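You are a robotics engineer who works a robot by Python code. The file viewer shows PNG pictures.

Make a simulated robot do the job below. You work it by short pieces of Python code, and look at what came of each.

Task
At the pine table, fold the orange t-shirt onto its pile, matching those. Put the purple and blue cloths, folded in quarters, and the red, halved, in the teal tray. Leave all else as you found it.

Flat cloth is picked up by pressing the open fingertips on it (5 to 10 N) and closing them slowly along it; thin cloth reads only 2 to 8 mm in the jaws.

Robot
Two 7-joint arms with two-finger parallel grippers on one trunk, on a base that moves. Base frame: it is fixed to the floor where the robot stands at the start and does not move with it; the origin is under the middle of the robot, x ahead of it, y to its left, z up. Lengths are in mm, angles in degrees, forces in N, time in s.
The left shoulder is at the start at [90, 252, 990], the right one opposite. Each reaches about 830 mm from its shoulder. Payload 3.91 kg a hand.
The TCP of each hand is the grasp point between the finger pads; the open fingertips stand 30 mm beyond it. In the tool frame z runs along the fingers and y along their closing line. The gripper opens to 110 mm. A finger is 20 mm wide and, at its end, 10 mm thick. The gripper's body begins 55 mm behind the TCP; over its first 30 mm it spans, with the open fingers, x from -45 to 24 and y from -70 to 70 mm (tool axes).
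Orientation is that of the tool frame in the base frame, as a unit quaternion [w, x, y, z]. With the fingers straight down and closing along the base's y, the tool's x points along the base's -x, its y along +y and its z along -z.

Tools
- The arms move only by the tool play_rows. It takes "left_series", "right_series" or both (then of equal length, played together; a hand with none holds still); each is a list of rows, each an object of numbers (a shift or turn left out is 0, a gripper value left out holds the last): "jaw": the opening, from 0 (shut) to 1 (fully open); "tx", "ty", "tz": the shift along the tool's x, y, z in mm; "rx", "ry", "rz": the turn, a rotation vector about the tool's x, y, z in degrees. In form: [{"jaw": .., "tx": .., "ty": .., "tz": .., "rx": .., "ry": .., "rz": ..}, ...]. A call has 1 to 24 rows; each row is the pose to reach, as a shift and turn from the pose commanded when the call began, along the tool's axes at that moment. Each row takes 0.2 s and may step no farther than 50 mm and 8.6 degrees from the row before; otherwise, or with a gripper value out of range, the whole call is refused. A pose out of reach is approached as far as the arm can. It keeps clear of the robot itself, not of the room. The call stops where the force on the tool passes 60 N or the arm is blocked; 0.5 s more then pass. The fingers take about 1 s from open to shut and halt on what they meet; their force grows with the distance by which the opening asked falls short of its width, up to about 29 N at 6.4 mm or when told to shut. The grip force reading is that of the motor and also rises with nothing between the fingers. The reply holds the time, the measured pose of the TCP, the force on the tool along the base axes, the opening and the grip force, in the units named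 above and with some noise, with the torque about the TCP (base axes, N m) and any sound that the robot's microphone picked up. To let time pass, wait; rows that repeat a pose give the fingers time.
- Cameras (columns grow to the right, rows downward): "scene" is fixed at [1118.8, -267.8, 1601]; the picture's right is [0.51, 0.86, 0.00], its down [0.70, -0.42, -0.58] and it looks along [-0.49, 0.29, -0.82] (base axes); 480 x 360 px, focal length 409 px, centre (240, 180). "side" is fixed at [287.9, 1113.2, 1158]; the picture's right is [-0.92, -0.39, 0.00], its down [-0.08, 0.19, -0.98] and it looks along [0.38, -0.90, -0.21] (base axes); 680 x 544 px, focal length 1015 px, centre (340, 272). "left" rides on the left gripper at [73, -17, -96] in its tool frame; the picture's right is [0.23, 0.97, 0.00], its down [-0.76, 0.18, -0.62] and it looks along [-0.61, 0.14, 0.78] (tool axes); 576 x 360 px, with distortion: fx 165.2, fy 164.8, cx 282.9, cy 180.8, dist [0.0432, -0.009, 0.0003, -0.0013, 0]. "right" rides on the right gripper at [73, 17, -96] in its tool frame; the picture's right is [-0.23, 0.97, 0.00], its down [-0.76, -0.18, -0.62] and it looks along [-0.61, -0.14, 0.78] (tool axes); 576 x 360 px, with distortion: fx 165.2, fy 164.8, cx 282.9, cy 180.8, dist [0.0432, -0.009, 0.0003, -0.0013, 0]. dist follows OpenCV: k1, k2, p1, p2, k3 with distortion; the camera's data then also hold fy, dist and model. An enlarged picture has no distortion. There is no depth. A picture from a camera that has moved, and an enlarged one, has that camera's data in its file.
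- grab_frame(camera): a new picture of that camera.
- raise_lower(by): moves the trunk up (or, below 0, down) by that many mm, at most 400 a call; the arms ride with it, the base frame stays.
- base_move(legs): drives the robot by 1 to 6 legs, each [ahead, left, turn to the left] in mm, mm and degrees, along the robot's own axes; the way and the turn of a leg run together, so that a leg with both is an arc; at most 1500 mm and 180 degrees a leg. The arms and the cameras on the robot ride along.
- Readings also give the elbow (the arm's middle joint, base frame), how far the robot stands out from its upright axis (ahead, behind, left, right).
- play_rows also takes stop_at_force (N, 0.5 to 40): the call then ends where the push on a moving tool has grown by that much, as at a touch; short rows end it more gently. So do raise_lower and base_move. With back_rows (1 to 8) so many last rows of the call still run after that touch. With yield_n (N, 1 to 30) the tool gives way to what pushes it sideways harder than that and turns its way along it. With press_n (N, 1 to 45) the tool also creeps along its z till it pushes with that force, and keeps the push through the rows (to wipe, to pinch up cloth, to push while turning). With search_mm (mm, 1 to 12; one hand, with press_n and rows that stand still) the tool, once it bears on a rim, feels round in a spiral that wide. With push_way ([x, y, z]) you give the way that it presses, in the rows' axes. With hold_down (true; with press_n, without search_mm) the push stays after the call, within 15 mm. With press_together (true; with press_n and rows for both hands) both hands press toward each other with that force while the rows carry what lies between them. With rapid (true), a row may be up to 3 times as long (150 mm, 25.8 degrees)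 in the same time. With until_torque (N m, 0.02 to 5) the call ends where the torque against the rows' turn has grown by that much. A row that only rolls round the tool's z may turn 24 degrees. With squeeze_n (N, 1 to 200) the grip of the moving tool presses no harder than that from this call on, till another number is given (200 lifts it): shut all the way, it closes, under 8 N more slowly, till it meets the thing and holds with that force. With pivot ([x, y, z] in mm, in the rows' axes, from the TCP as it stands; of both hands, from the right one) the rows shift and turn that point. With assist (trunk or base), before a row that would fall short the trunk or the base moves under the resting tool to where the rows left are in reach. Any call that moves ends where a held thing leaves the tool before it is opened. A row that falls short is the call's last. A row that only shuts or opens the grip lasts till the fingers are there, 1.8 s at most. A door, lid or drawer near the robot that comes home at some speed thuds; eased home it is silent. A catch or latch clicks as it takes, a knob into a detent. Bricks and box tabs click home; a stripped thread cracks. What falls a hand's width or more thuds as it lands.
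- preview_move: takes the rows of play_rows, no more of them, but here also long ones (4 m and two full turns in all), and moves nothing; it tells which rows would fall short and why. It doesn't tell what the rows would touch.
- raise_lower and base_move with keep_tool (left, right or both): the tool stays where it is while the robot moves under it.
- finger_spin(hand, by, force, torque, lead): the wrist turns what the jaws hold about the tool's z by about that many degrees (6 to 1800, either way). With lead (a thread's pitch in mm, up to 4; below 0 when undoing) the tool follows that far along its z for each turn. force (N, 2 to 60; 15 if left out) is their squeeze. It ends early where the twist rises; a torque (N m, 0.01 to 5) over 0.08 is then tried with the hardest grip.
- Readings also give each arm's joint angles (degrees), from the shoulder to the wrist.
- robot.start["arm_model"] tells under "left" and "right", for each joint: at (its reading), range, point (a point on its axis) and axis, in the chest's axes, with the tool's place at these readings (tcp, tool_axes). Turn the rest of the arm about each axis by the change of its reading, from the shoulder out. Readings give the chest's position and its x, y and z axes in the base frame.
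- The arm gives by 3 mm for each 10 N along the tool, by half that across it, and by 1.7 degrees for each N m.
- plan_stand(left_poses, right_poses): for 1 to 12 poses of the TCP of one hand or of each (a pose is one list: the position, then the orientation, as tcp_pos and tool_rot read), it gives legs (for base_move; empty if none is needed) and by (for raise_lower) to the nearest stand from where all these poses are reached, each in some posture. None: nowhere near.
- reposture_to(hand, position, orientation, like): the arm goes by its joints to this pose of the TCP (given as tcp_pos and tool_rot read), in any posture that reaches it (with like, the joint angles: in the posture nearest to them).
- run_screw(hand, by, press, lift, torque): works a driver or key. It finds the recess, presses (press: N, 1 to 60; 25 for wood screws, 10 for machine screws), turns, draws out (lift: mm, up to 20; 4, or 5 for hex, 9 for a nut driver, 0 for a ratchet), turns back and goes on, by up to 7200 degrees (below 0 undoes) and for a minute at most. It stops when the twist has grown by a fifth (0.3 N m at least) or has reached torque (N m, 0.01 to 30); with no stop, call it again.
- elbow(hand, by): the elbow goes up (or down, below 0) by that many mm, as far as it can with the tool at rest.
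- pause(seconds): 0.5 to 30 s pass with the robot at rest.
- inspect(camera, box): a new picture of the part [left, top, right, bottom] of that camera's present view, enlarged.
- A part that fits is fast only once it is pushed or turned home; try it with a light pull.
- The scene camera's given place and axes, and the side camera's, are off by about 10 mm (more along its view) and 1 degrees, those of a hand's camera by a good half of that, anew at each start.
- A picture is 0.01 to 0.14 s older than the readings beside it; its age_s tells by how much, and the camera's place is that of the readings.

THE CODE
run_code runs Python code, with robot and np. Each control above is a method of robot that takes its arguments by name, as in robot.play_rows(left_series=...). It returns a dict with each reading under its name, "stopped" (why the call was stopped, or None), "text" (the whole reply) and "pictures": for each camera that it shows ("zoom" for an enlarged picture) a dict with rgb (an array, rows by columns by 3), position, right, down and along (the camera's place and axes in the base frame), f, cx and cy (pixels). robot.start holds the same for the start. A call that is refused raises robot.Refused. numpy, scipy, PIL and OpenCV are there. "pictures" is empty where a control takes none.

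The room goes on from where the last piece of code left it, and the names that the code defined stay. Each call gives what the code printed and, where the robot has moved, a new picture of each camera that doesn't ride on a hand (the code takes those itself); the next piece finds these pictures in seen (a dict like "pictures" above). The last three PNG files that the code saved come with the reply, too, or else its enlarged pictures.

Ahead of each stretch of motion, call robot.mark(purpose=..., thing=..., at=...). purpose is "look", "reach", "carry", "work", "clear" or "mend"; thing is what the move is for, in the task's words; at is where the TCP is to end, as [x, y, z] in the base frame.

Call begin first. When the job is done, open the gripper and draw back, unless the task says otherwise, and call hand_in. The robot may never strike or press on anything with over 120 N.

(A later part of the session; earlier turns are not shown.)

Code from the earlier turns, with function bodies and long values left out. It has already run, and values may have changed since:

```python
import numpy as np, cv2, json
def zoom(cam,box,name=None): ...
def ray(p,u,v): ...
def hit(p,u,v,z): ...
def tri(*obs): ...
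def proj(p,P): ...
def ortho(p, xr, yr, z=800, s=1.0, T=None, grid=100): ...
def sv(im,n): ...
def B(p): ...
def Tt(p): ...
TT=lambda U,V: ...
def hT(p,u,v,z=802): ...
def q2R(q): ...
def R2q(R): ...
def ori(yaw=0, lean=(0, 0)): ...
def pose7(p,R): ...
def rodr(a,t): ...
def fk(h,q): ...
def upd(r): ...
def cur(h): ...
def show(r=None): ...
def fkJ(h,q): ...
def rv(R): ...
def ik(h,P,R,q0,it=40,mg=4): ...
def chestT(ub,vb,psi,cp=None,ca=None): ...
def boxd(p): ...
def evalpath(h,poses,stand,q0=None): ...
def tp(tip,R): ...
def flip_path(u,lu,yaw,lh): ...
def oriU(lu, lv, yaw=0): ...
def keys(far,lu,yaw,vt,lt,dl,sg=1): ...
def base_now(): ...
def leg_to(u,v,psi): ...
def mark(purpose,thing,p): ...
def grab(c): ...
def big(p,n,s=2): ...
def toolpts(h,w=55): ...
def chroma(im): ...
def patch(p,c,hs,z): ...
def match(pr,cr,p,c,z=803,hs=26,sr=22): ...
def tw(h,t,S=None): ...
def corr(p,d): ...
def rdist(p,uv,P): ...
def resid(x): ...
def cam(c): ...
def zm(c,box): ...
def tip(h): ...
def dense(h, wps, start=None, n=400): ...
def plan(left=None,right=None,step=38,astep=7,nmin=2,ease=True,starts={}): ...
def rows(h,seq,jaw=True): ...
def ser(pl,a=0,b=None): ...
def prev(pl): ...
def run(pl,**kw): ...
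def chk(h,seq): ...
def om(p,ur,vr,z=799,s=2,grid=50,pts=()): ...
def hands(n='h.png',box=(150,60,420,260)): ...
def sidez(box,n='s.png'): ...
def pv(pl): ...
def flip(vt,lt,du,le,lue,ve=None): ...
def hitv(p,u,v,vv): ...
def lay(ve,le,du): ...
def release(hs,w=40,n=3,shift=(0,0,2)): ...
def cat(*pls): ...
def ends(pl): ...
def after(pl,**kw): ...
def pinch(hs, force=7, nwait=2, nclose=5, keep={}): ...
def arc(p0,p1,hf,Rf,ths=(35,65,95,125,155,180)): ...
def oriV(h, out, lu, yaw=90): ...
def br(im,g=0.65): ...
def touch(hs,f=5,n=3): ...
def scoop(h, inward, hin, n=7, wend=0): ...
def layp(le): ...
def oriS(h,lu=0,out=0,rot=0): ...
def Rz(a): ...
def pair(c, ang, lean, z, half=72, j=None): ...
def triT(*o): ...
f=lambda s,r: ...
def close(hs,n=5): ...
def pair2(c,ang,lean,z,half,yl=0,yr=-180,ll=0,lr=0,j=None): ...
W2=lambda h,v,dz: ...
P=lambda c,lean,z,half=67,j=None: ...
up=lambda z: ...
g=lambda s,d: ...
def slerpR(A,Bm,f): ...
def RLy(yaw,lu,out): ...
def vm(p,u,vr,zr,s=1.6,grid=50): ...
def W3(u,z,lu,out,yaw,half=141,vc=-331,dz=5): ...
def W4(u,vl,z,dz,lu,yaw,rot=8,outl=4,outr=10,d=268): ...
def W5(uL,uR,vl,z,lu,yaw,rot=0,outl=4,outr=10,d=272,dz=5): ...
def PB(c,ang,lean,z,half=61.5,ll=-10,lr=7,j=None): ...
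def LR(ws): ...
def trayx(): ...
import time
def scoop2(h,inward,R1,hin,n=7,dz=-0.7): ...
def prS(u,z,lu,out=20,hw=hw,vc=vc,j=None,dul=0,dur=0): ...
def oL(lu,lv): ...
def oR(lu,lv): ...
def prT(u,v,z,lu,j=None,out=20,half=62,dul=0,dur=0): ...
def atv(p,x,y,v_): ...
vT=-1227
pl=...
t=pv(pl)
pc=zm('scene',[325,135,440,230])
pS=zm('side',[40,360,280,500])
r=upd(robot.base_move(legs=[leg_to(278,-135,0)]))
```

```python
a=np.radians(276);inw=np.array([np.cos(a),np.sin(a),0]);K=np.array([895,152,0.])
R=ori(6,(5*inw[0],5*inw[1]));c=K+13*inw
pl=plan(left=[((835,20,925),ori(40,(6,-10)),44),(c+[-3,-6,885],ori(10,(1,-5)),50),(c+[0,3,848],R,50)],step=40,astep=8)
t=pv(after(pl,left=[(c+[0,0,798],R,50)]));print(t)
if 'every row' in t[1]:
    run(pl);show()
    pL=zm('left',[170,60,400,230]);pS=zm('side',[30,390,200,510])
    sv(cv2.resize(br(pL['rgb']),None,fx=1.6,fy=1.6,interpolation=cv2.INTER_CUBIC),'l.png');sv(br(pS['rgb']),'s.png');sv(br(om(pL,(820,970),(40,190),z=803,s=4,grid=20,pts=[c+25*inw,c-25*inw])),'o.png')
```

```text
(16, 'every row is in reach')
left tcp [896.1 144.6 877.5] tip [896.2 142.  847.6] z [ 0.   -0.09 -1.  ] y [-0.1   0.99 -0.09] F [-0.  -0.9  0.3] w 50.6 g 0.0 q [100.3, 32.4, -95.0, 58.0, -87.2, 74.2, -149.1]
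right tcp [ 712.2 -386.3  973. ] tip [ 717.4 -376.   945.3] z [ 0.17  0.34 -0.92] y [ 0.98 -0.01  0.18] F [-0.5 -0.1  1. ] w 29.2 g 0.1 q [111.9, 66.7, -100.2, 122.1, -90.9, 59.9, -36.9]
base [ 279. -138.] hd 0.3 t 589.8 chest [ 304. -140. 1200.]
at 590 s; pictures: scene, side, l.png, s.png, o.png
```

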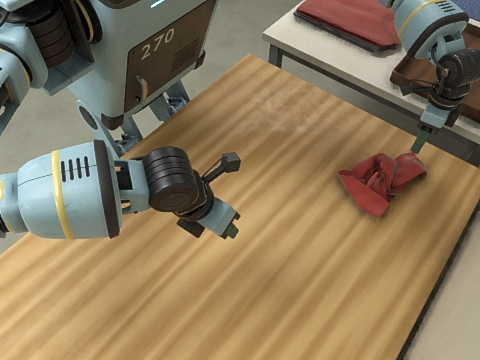

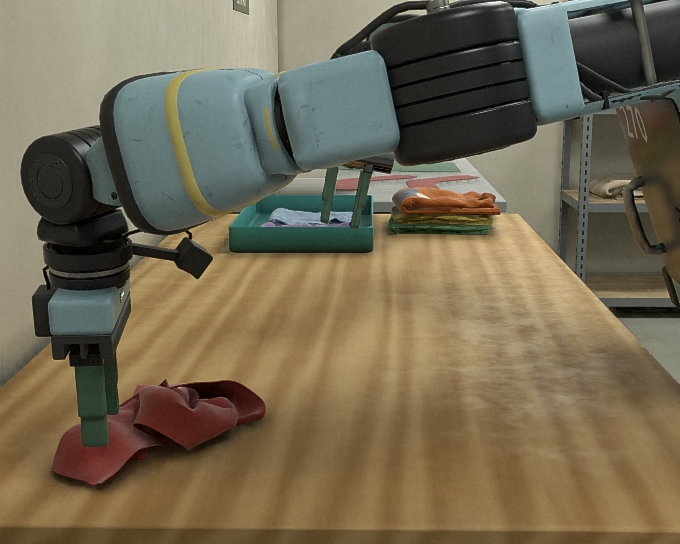

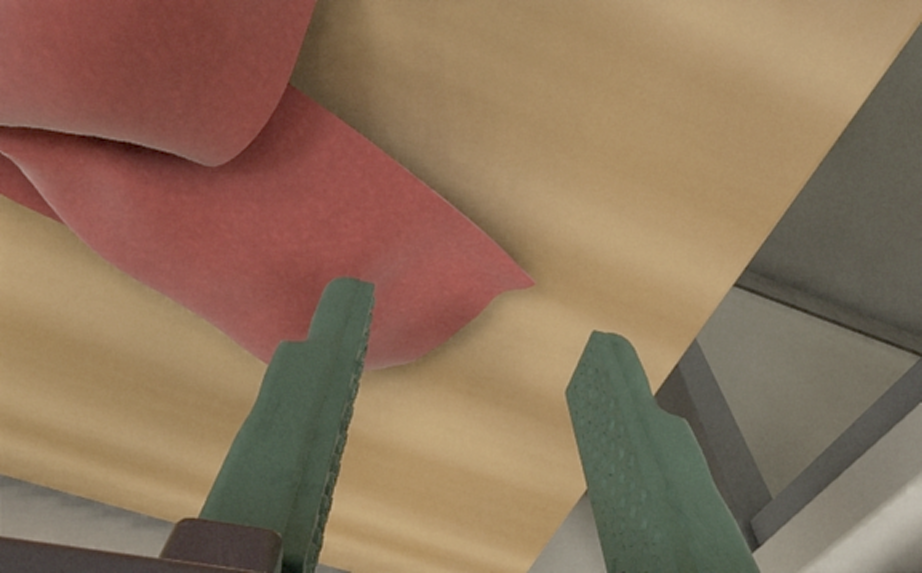

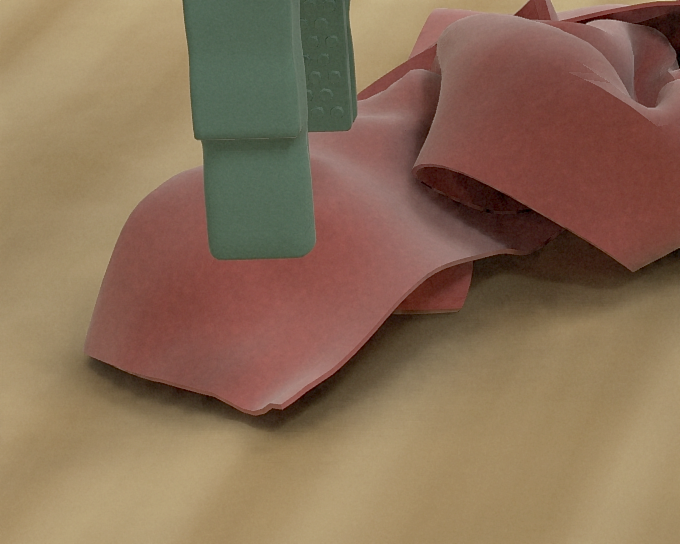

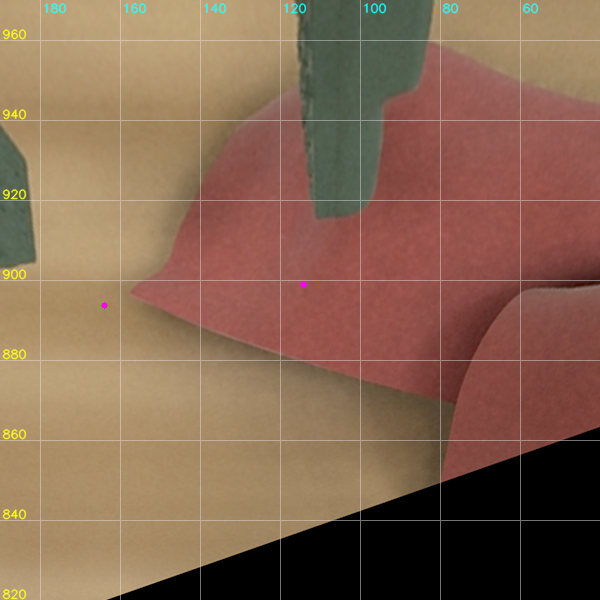

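```python
c=np.array([899,146,0.])
run(plan(left=[(c+[0,0,804],R,50)],step=16,ease=False))
pS=zm('side',[40,400,180,510]);sv(br(pS['rgb']),'s0.png')
r=pinch(['left'],6,nwait=3,nclose=8,keep={'left':inw})
pL=zm('left',[220,100,360,210]);pS=zm('side',[40,400,180,510])
sv(br(pL['rgb']),'l.png');sv(br(pS['rgb']),'s.png')
```

```text
left tcp [901.3 124.5 827.4] tip [901.8 122.  797.5] z [ 0.02 -0.09 -1.  ] y [-0.1   0.99 -0.09] F [0.1 0.2 5.1] w 2.0 g 26.9 q [95.5, 26.8, -95.2, 50.6, -88.5, 69.6, -150.6]
right tcp [ 711.9 -386.4  973. ] tip [ 717.1 -376.1  945.3] z [ 0.17  0.34 -0.92] y [ 0.98 -0.01  0.18] F [-0.4 -0.4  0.7] w 29.2 g 0.2 q [111.9, 66.7, -100.2, 122.1, -90.9, 59.8, -36.9]
base [ 279. -138.] hd 0.3 t 593.5 chest [ 304. -140. 1200.]
at 594 s; pictures: scene, side, s0.png, l.png, s.png
```

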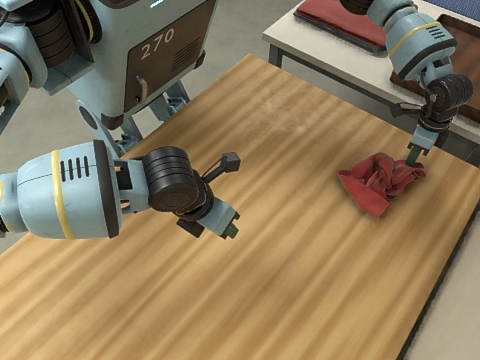

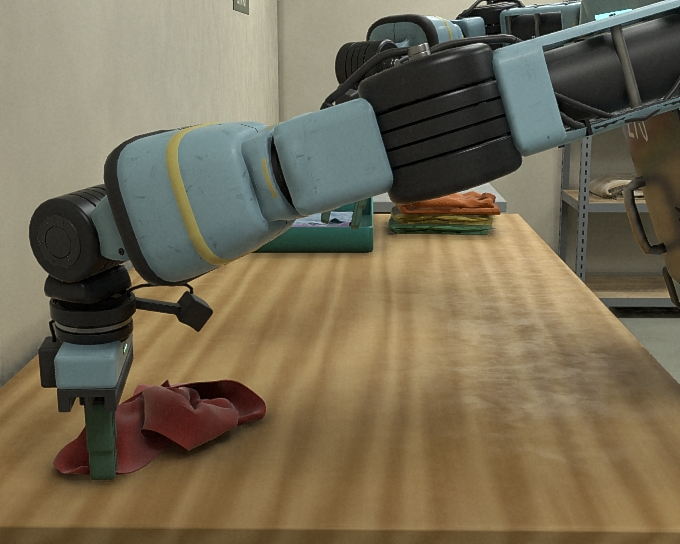

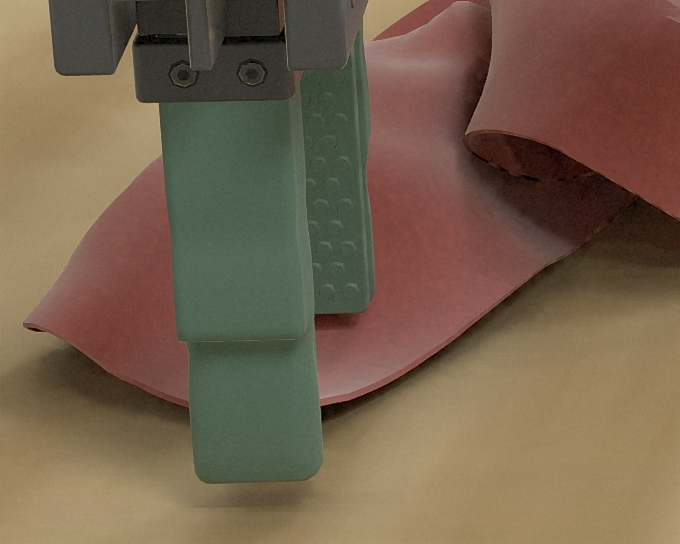

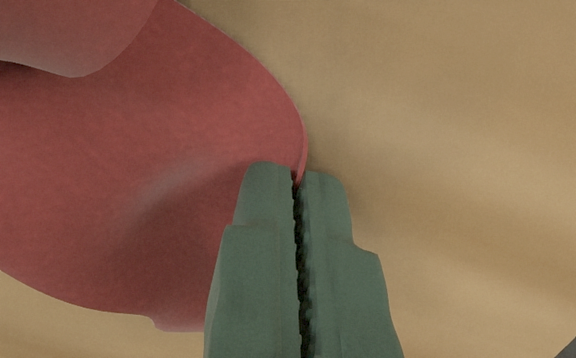

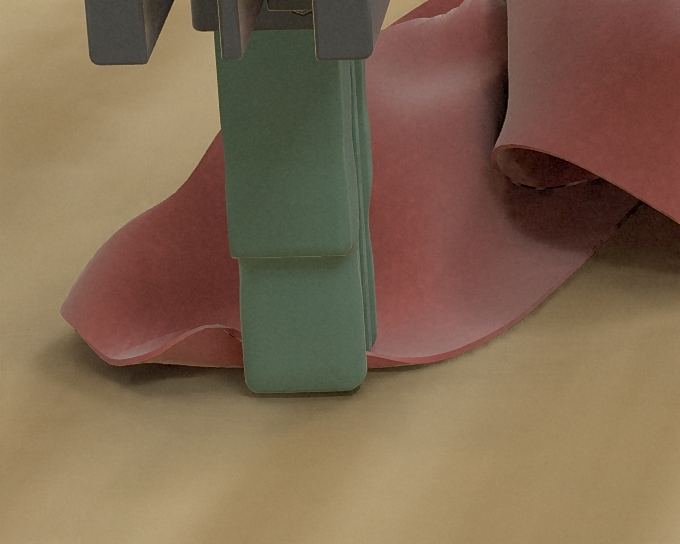

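```python
def lnv(l,d): return (l*np.cos(np.radians(d)),l*np.sin(np.radians(d)))
Lw=[((893,100,870),ori(12,lnv(6,280)),None),((870,40,1020),ori(45,lnv(12,315)),None),((845,-10,1170),ori(88,lnv(20,358)),None),((830,-40,1290),ori(125,lnv(28,35)),None)]
Rw=[((700,-330,975),oriS('right',4,45,-18),30),((690,-215,1010),oriS('right',0,70,-35),30)]
pl=plan(left=Lw,right=Rw,step=30,astep=7)
t=pv(pl);print(t)
if 'every row' in t[1]:
    mark('carry','red cloth',(830,-40,1290))
    run(pl);show()
    time.sleep(1.5)
    pc=zm('scene',[290,0,460,230]);pS=zm('side',[80,0,330,400]);pR=cam('right')
    sv(np.hstack([cv2.resize(br(pc['rgb']),(725,544),interpolation=cv2.INTER_CUBIC),br(pS['rgb'])]),'c.png');big(pR,'r.png',2)
```

```text
(21, 'every row is in reach')
left tcp [ 818.5  -48.2 1314.5] tip [ 830.1  -40.1 1288.1] z [ 0.39  0.27 -0.88] y [-0.72 -0.5  -0.47] F [ 0.3 -1.4 -0.4] w 1.8 g 25.7 q [147.0, 11.6, -94.2, 71.8, -85.5, 106.1, 0.1]
right tcp [ 675.  -238.3 1020.9] tip [ 691.3 -215.2 1010.7] z [ 0.54  0.77 -0.34] y [ 0.82 -0.58  0.  ] F [ 0.3 -0.4  0.9] w 29.2 g 0.2 q [71.3, 62.9, -73.2, 140.9, -157.3, 29.3, 45.6]
base [ 279. -138.] hd 0.3 t 598.2 chest [ 304. -140. 1202.]
at 600 s; pictures: scene, side, c.png, r.png
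```

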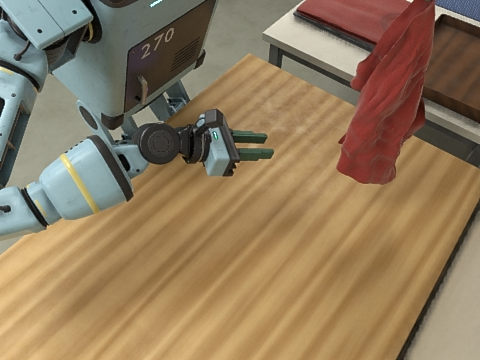

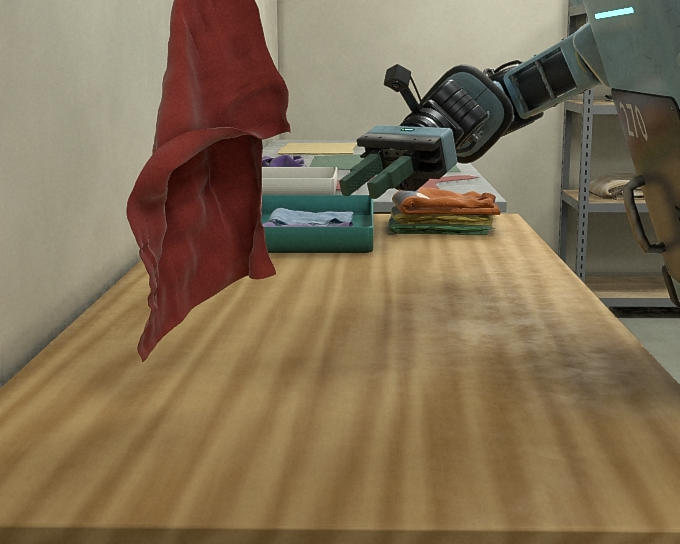

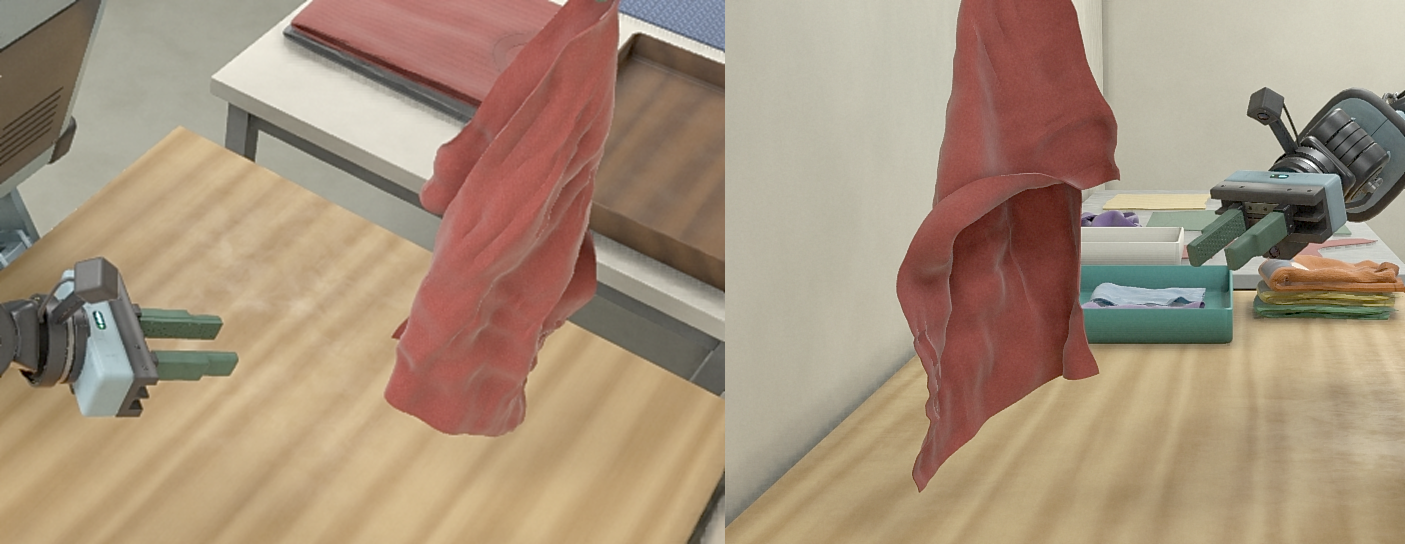

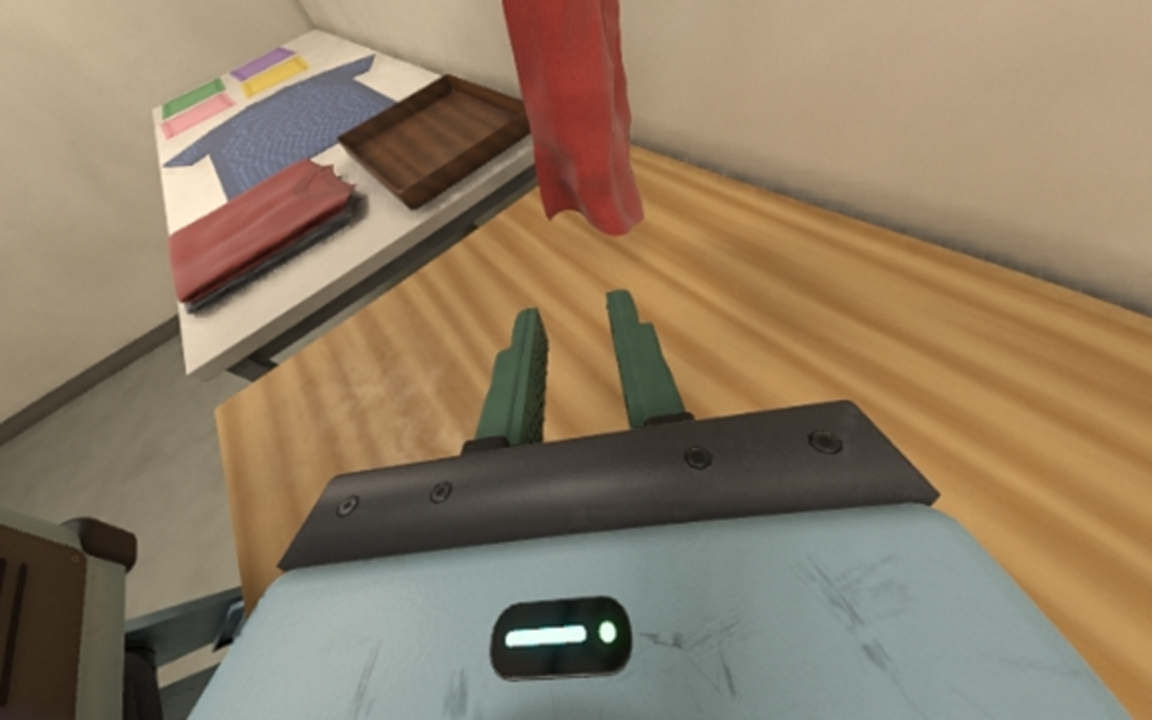

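```python
k=725/480
print('short',triT((pc,422/k,203/k),(pS,394,180)),'long',triT((pc,392/k,337/k),(pS,374,375)),'tail',atv(pS,195,492,-20))
pc=zm('scene',[330,20,430,110]);pS=zm('side',[200,40,330,170]);pR=zm('right',[215,0,365,125]);pL=zm('left',[200,40,380,220])
sv(np.hstack([cv2.resize(br(pc['rgb']),(725,544),interpolation=cv2.INTER_CUBIC),br(pS['rgb'])]),'c.png');sv(cv2.resize(np.hstack([br(pL['rgb']),br(pR['rgb'])]),None,fx=1.3,fy=1.3,interpolation=cv2.INTER_CUBIC),'h.png')
```

```text
short (array([ 752.,  -51., 1081.]), [3.3, 3.3]) long (array([768., -61., 936.]), [1.4, 1.4]) tail [895. -20. 856.]
at 602 s; pictures: c.png, h.png
```

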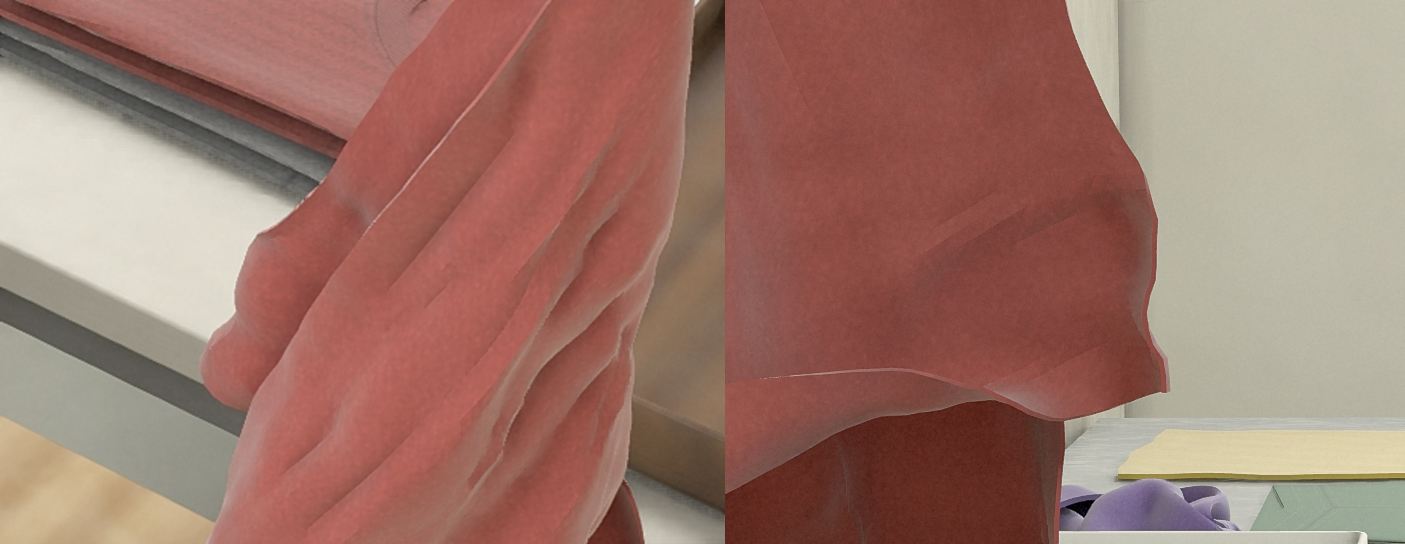

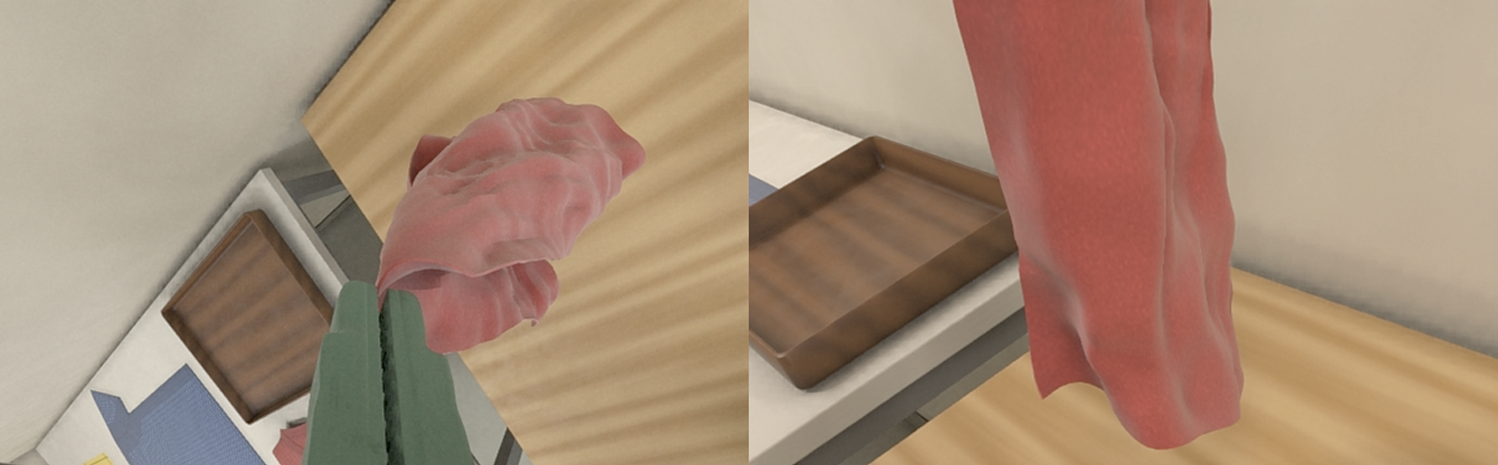

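```python
Lw=[((812,-95,1275),ori(185,lnv(26,12)),None),((790,-150,1262),ori(245,lnv(25,350)),None)]
Rw=[((720,-335,1085),oriS('right',0,70,-18),30)]
pl=plan(left=Lw,right=Rw,step=30,astep=7.5)
t=pv(pl);print(t)
if 'every row' in t[1]:
    mark('reach','red cloth',(720,-335,1085))
    run(pl);show()
    time.sleep(1.8)
    pc=zm('scene',[220,20,400,220]);pS=zm('side',[170,0,400,380]);pR=zm('right',[180,20,400,200])
    sv(np.hstack([cv2.resize(br(pc['rgb']),(725,544),interpolation=cv2.INTER_CUBIC),br(pS['rgb'])]),'c.png');sv(cv2.resize(br(pR['rgb']),None,fx=2,fy=2,interpolation=cv2.INTER_CUBIC),'r.png')
```

```text
(18, 'every row is in reach')
left tcp [ 778.  -147.8 1289.2] tip [ 790.4 -150.2 1262. ] z [ 0.41 -0.08 -0.91] y [ 0.82 -0.41  0.41] F [ 0.1 -1.3  0.1] w 1.8 g 26.0 q [146.4, 11.1, -91.0, 81.9, -77.4, 88.5, 136.8]
right tcp [ 710.7 -361.1 1094.9] tip [ 719.3 -334.3 1084.5] z [ 0.28  0.89 -0.35] y [ 0.95 -0.3  -0.  ] F [ 0.7 -0.9  1.7] w 29.2 g 0.1 q [92.6, 80.0, -76.9, 122.2, -38.8, 34.7, -62.1]
base [ 279. -138.] hd 0.3 t 606.8 chest [ 304. -140. 1201.]
at 609 s; pictures: scene, side, c.png, r.png
```

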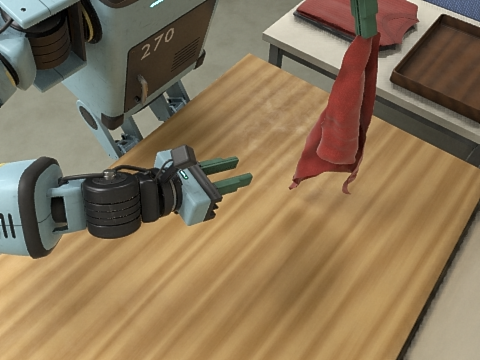

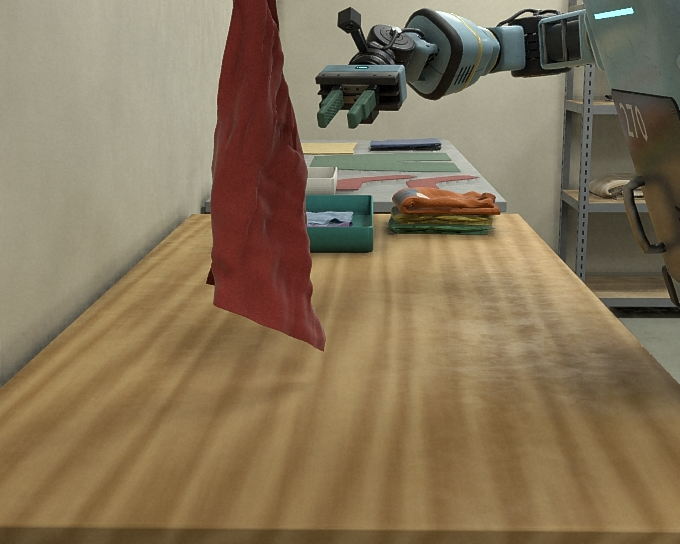

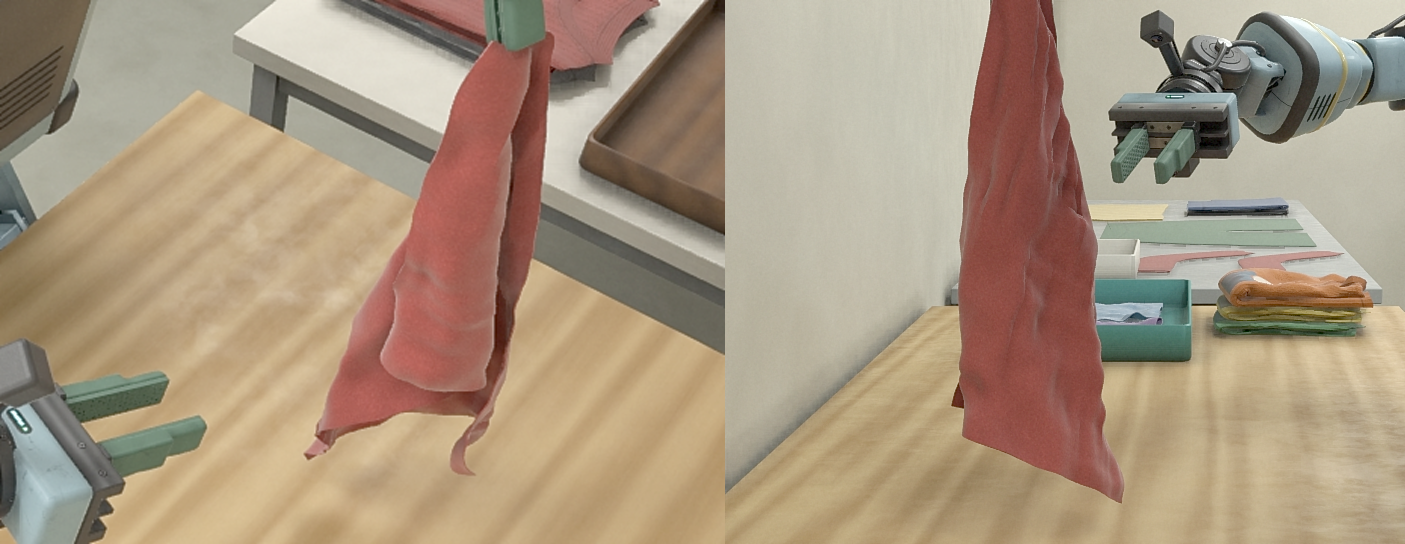

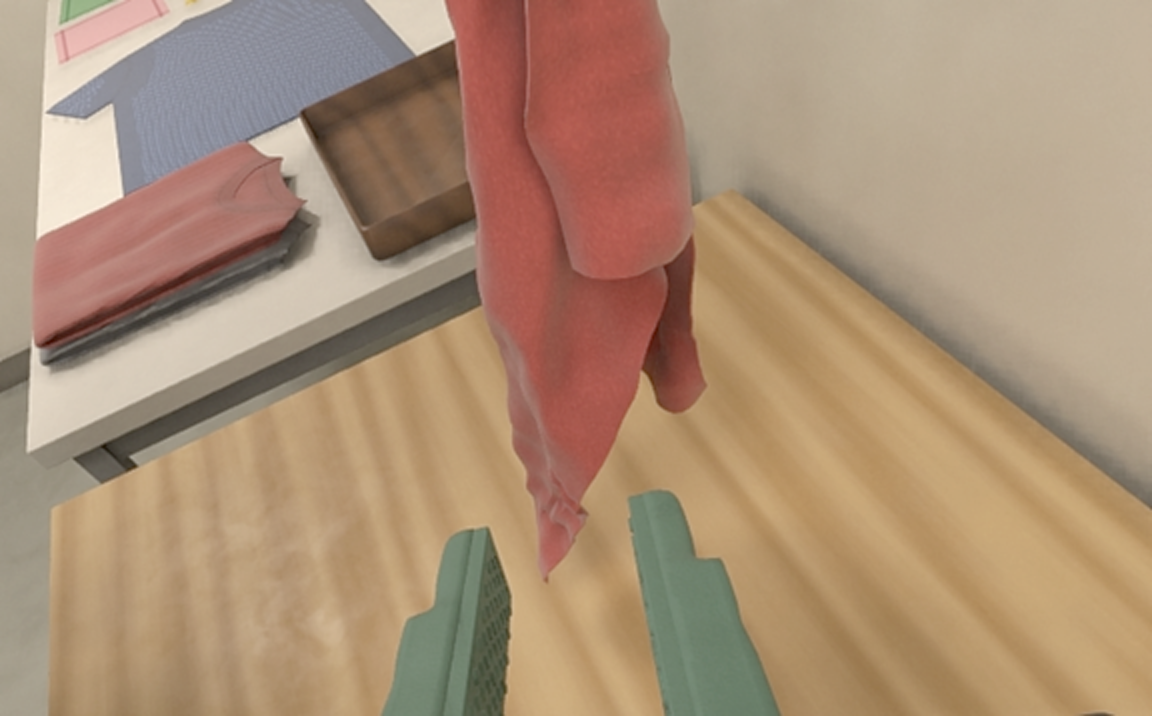

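```python
pc=zm('scene',[300,100,385,185]);pR=zm('right',[250,30,350,115]);pL=zm('left',[190,40,390,230])
sv(cv2.resize(np.hstack([br(pc['rgb']),br(pR['rgb'])]),None,fx=1.5,fy=1.5,interpolation=cv2.INTER_CUBIC),'c.png');sv(cv2.resize(br(pL['rgb']),None,fx=2,fy=2,interpolation=cv2.INTER_CUBIC),'l.png')
```

```text
Traceback (most recent call last):
  File "code229", line 2, in <module>
    sv(cv2.resize(np.hstack([br(pc['rgb']),br(pR['rgb'])]),None,fx=1.5,fy=1.5,interpolation=cv2.INTER_CUBIC),'c.png');sv(cv2.resize(br(pL['rgb']),None,fx=2,fy=2,interpolation=cv2.INTER_CUBIC),'l.png')
                  ~~~~~~~~~^^^^^^^^^^^^^^^^^^^^^^^^^^^^^^^
ValueError: all the input array dimensions except for the concatenation axis must match exactly, but along dimension 0, the array at index 0 has size 360 and the array at index 1 has size 358
at 611 s; pictures: 1091_zoom.png, 1092_zoom.png, 1093_zoom.png
```

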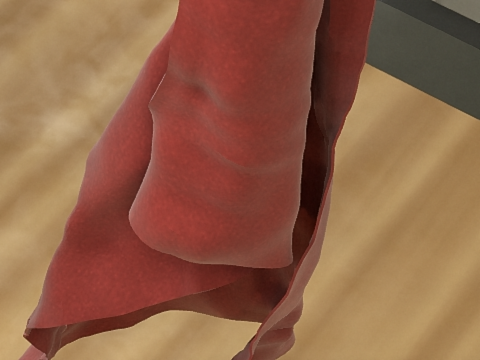

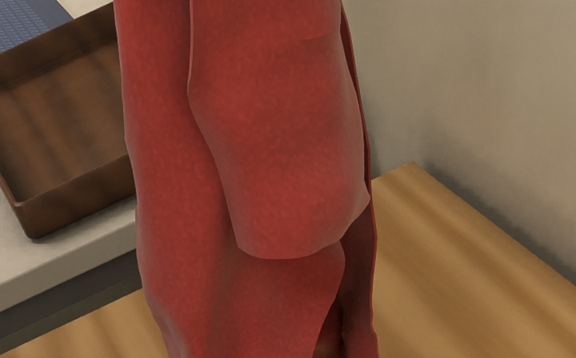

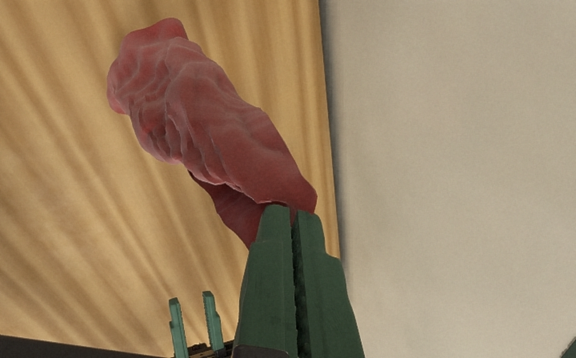

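```python
for k_,(a_,b_) in {'kink':((150,105),(189,93)),'corner':((130,212),(238,245)),'corner2':((135,195),(238,245)),'botR':((291,265),(368,197)),'mid':((165,253),(295,258)),'mid2':((200,263),(325,248))}.items():
    print(k_,triT((pc,*a_),(pR,*b_)))
def epi(pa,x,y,pb,rng):
    o,d=ray(pa,x,y);P=np.array([o+t*d for t in rng]);a,b=proj(pb,P);return [(round(float(i)),round(float(j)),tuple(Tt(p).round().astype(int).tolist())) for i,j,p in zip(a,b,P)]
for e in epi(pR,238,245,pc,range(220,290,10)):print(e)
pS=zm('side',[190,40,330,200]);sv(br(pS['rgb']),'s.png')
im=br(pc['rgb']).copy()
for (x,y) in((238,245),(189,93),(225,190),(280,258),(325,248)):
    e=epi(pR,x,y,pc,range(200,310,10))
    for i,j,_ in e: cv2.circle(im,(i,j),1,(0,255,255),-1)
sv(cv2.resize(im,None,fx=2,fy=2,interpolation=cv2.INTER_CUBIC),'c.png')
```

```text
kink (array([ 772., -194., 1105.]), [1.6, 1.6])
corner (array([ 778., -203., 1059.]), [5.6, 5.6])
corner2 (array([ 777., -197., 1059.]), [2.2, 2.2])
botR (array([ 841., -169., 1037.]), [2.6, 2.6])
mid (array([ 797., -201., 1045.]), [5.1, 5.1])
mid2 (array([ 811., -194., 1040.]), [3.7, 3.7])
(43, 190, (760, -247, 1091))
(59, 189, (763, -238, 1086))
(74, 188, (765, -230, 1081))
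(89, 187, (768, -222, 1076))
(104, 186, (771, -214, 1071))
(118, 185, (773, -205, 1066))
(133, 185, (776, -197, 1061))
at 611 s; pictures: s.png, c.png
```

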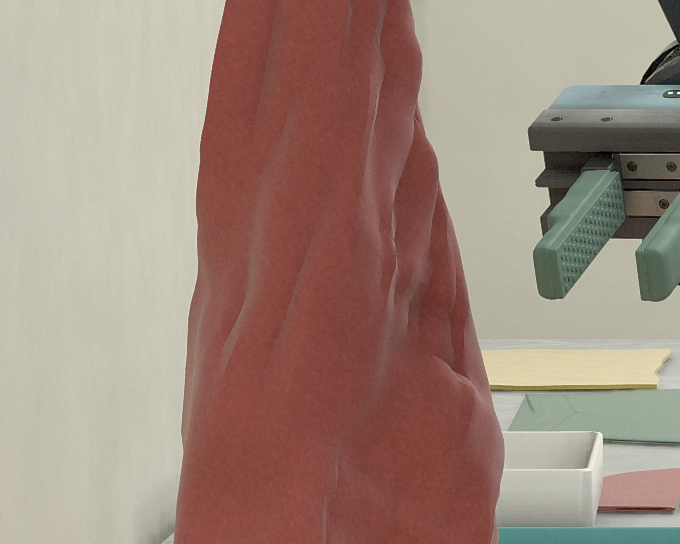

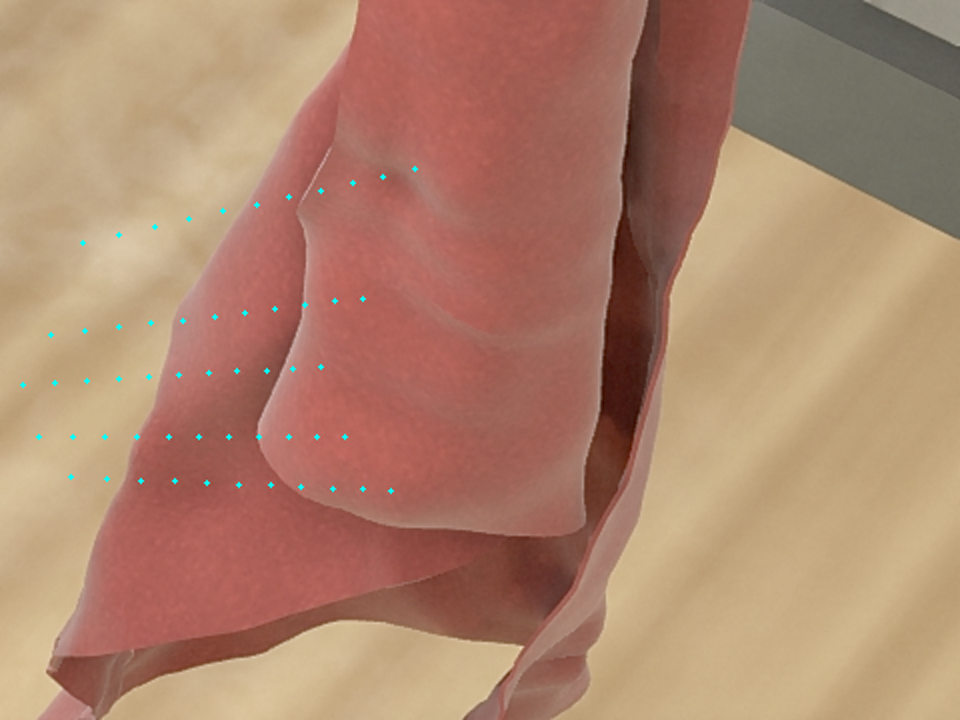

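```python
pl=plan(left=[((860,-150,1262),ori(277,lnv(25,8)),None)],right=[((800,-262,1098),oriS('right',0,70,-50),32)],step=22,astep=5)
t=pv(after(pl,left=[((860,-150,1262),ori(277,lnv(25,8)),None)],right=[((880,-185,1075),oriS('right',0,70,-55),32)]));print(t)
if 'every row' in t[1]:
    mark('reach','red cloth',(800,-262,1098))
    run(pl);show()
    time.sleep(2)
    pc=zm('scene',[320,90,450,230]);pS=zm('side',[120,40,330,240]);pR=zm('right',[200,30,380,180])
    sv(cv2.resize(br(pc['rgb']),None,fx=2,fy=2,interpolation=cv2.INTER_CUBIC),'c.png');sv(br(pS['rgb']),'s.png');sv(cv2.resize(br(pR['rgb']),None,fx=2,fy=2,interpolation=cv2.INTER_CUBIC),'r.png')
```

```text
(12, 'every row is in reach')
left tcp [ 847.5 -151.1 1289.5] tip [ 860.  -149.4 1262.3] z [ 0.42  0.06 -0.91] y [0.9  0.11 0.42] F [ 0.  -1.3 -0.2] w 1.8 g 26.6 q [145.4, -0.3, -97.0, 58.2, -79.4, 92.3, 154.0]
right tcp [ 779.8 -280.3 1107.9] tip [ 801.3 -262.2 1097.6] z [ 0.72  0.6  -0.34] y [ 0.64 -0.77 -0.01] F [ 0.1 -0.6  0.5] w 32.0 g 0.1 q [98.7, 61.9, -80.5, 131.4, -145.0, 36.7, 54.9]
base [ 279. -138.] hd 0.3 t 612.7 chest [ 305. -141. 1200.]
at 615 s; pictures: scene, side, c.png, s.png, r.png
```

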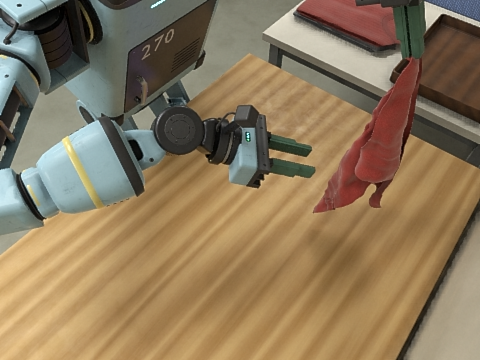

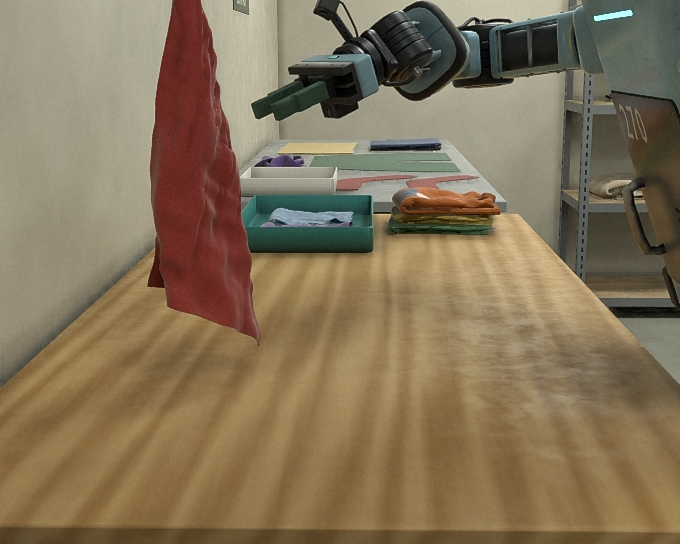

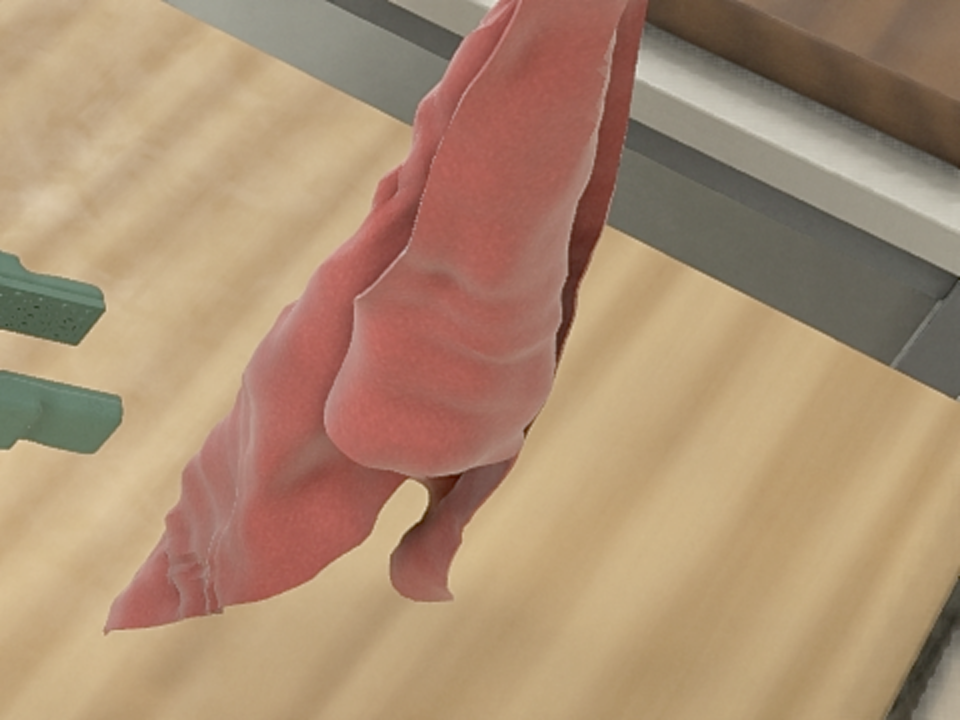

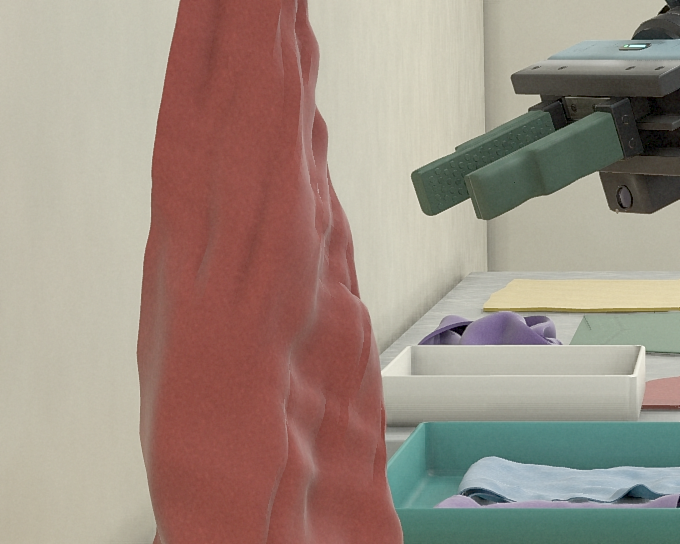

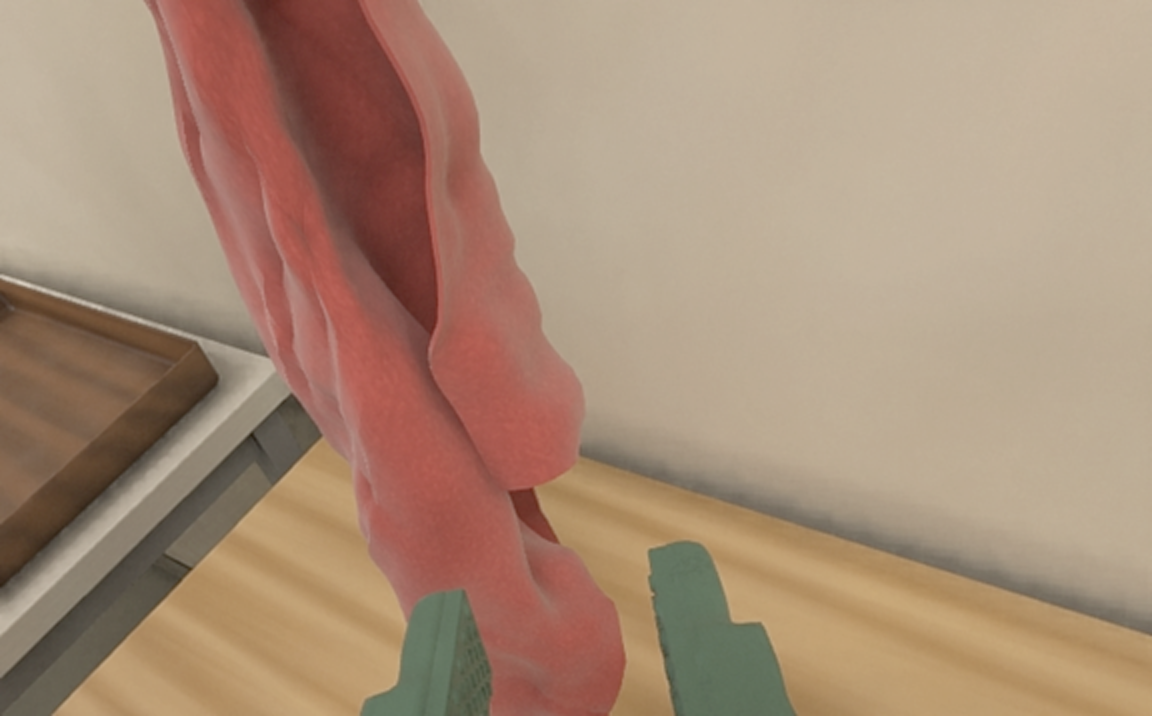

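```python
p0,R0=cur('right');t0=tip('right')
def tt(k_,a_,b_):
    x,e=tri((pc,a_[0]/2,a_[1]/2),(pR,b_[0]/2,b_[1]/2));x=Tt(x);print(k_,x.round(),e,'tool',(R0.T@(x-t0)).round())
tt('kink',(357,300),(430,352));tt('kink0',(408,252),(437,300));tt('corner',(326,415),(500,488));tt('hem',(365,465),(575,465));tt('up',(440,140),(425,140))
im=br(pc['rgb']).copy()
for (x,y) in((430,352),(437,300),(427,170),(465,425),(500,488),(540,485),(575,465)):
    e=epi(pR,x/2,y/2,pc,range(170,290,10))
    for i,j,_ in e: cv2.circle(im,(i,j),1,(0,255,255),-1)
    print((x,y),[(i*2,j*2,p) for i,j,p in e[3:8]])
sv(cv2.resize(im,None,fx=2,fy=2,interpolation=cv2.INTER_CUBIC),'c.png')
pR2=zm('right',[250,80,330,150]);sv(cv2.resize(br(pR2['rgb']),None,fx=2,fy=2,interpolation=cv2.INTER_CUBIC),'r.png')
```

```text
kink [ 849. -194. 1103.] [1.3, 1.3] tool [ 32. -22.  74.]
kink0 [ 857. -187. 1115.] [5.8, 5.8] tool [ 47. -22.  80.]
corner [ 855. -197. 1054.] [3.5, 3.5] tool [-13. -16.  93.]
hem [ 875. -207. 1050.] [1.1, 1.1] tool [-13.   5. 102.]
up [ 856. -192. 1155.] [14.4, 14.4] tool [ 83. -19.  61.]
(430, 352) [(336, 286, (843, -201, 1110)), (358, 292, (848, -194, 1104)), (378, 298, (853, -187, 1099)), (400, 304, (859, -180, 1094)), (420, 310, (864, -174, 1089))]
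(437, 300) [(364, 280, (850, -200, 1117)), (386, 286, (856, -194, 1113)), (408, 292, (861, -187, 1108)), (430, 298, (867, -180, 1103)), (452, 304, (872, -173, 1098))]
(427, 170) [(420, 248, (861, -197, 1138)), (446, 252, (868, -190, 1134)), (472, 258, (874, -184, 1130)), (498, 262, (880, -177, 1126)), (522, 268, (886, -170, 1122))]
(465, 425) [(298, 322, (838, -209, 1096)), (318, 330, (843, -203, 1090)), (338, 338, (848, -196, 1084)), (356, 346, (853, -190, 1078)), (374, 354, (858, -184, 1072))]
(500, 488) [(264, 358, (834, -218, 1083)), (282, 368, (839, -213, 1077)), (298, 378, (844, -207, 1070)), (316, 386, (849, -201, 1064)), (332, 394, (854, -195, 1057))]
(540, 485) [(266, 386, (840, -226, 1081)), (284, 396, (845, -220, 1075)), (302, 406, (850, -215, 1068)), (320, 416, (855, -209, 1062)), (338, 426, (861, -204, 1055))]
(575, 465) [(280, 406, (848, -231, 1083)), (298, 416, (853, -226, 1077)), (316, 428, (859, -221, 1070)), (336, 438, (864, -216, 1063)), (352, 450, (870, -210, 1057))]
at 616 s; pictures: c.png, r.png
```

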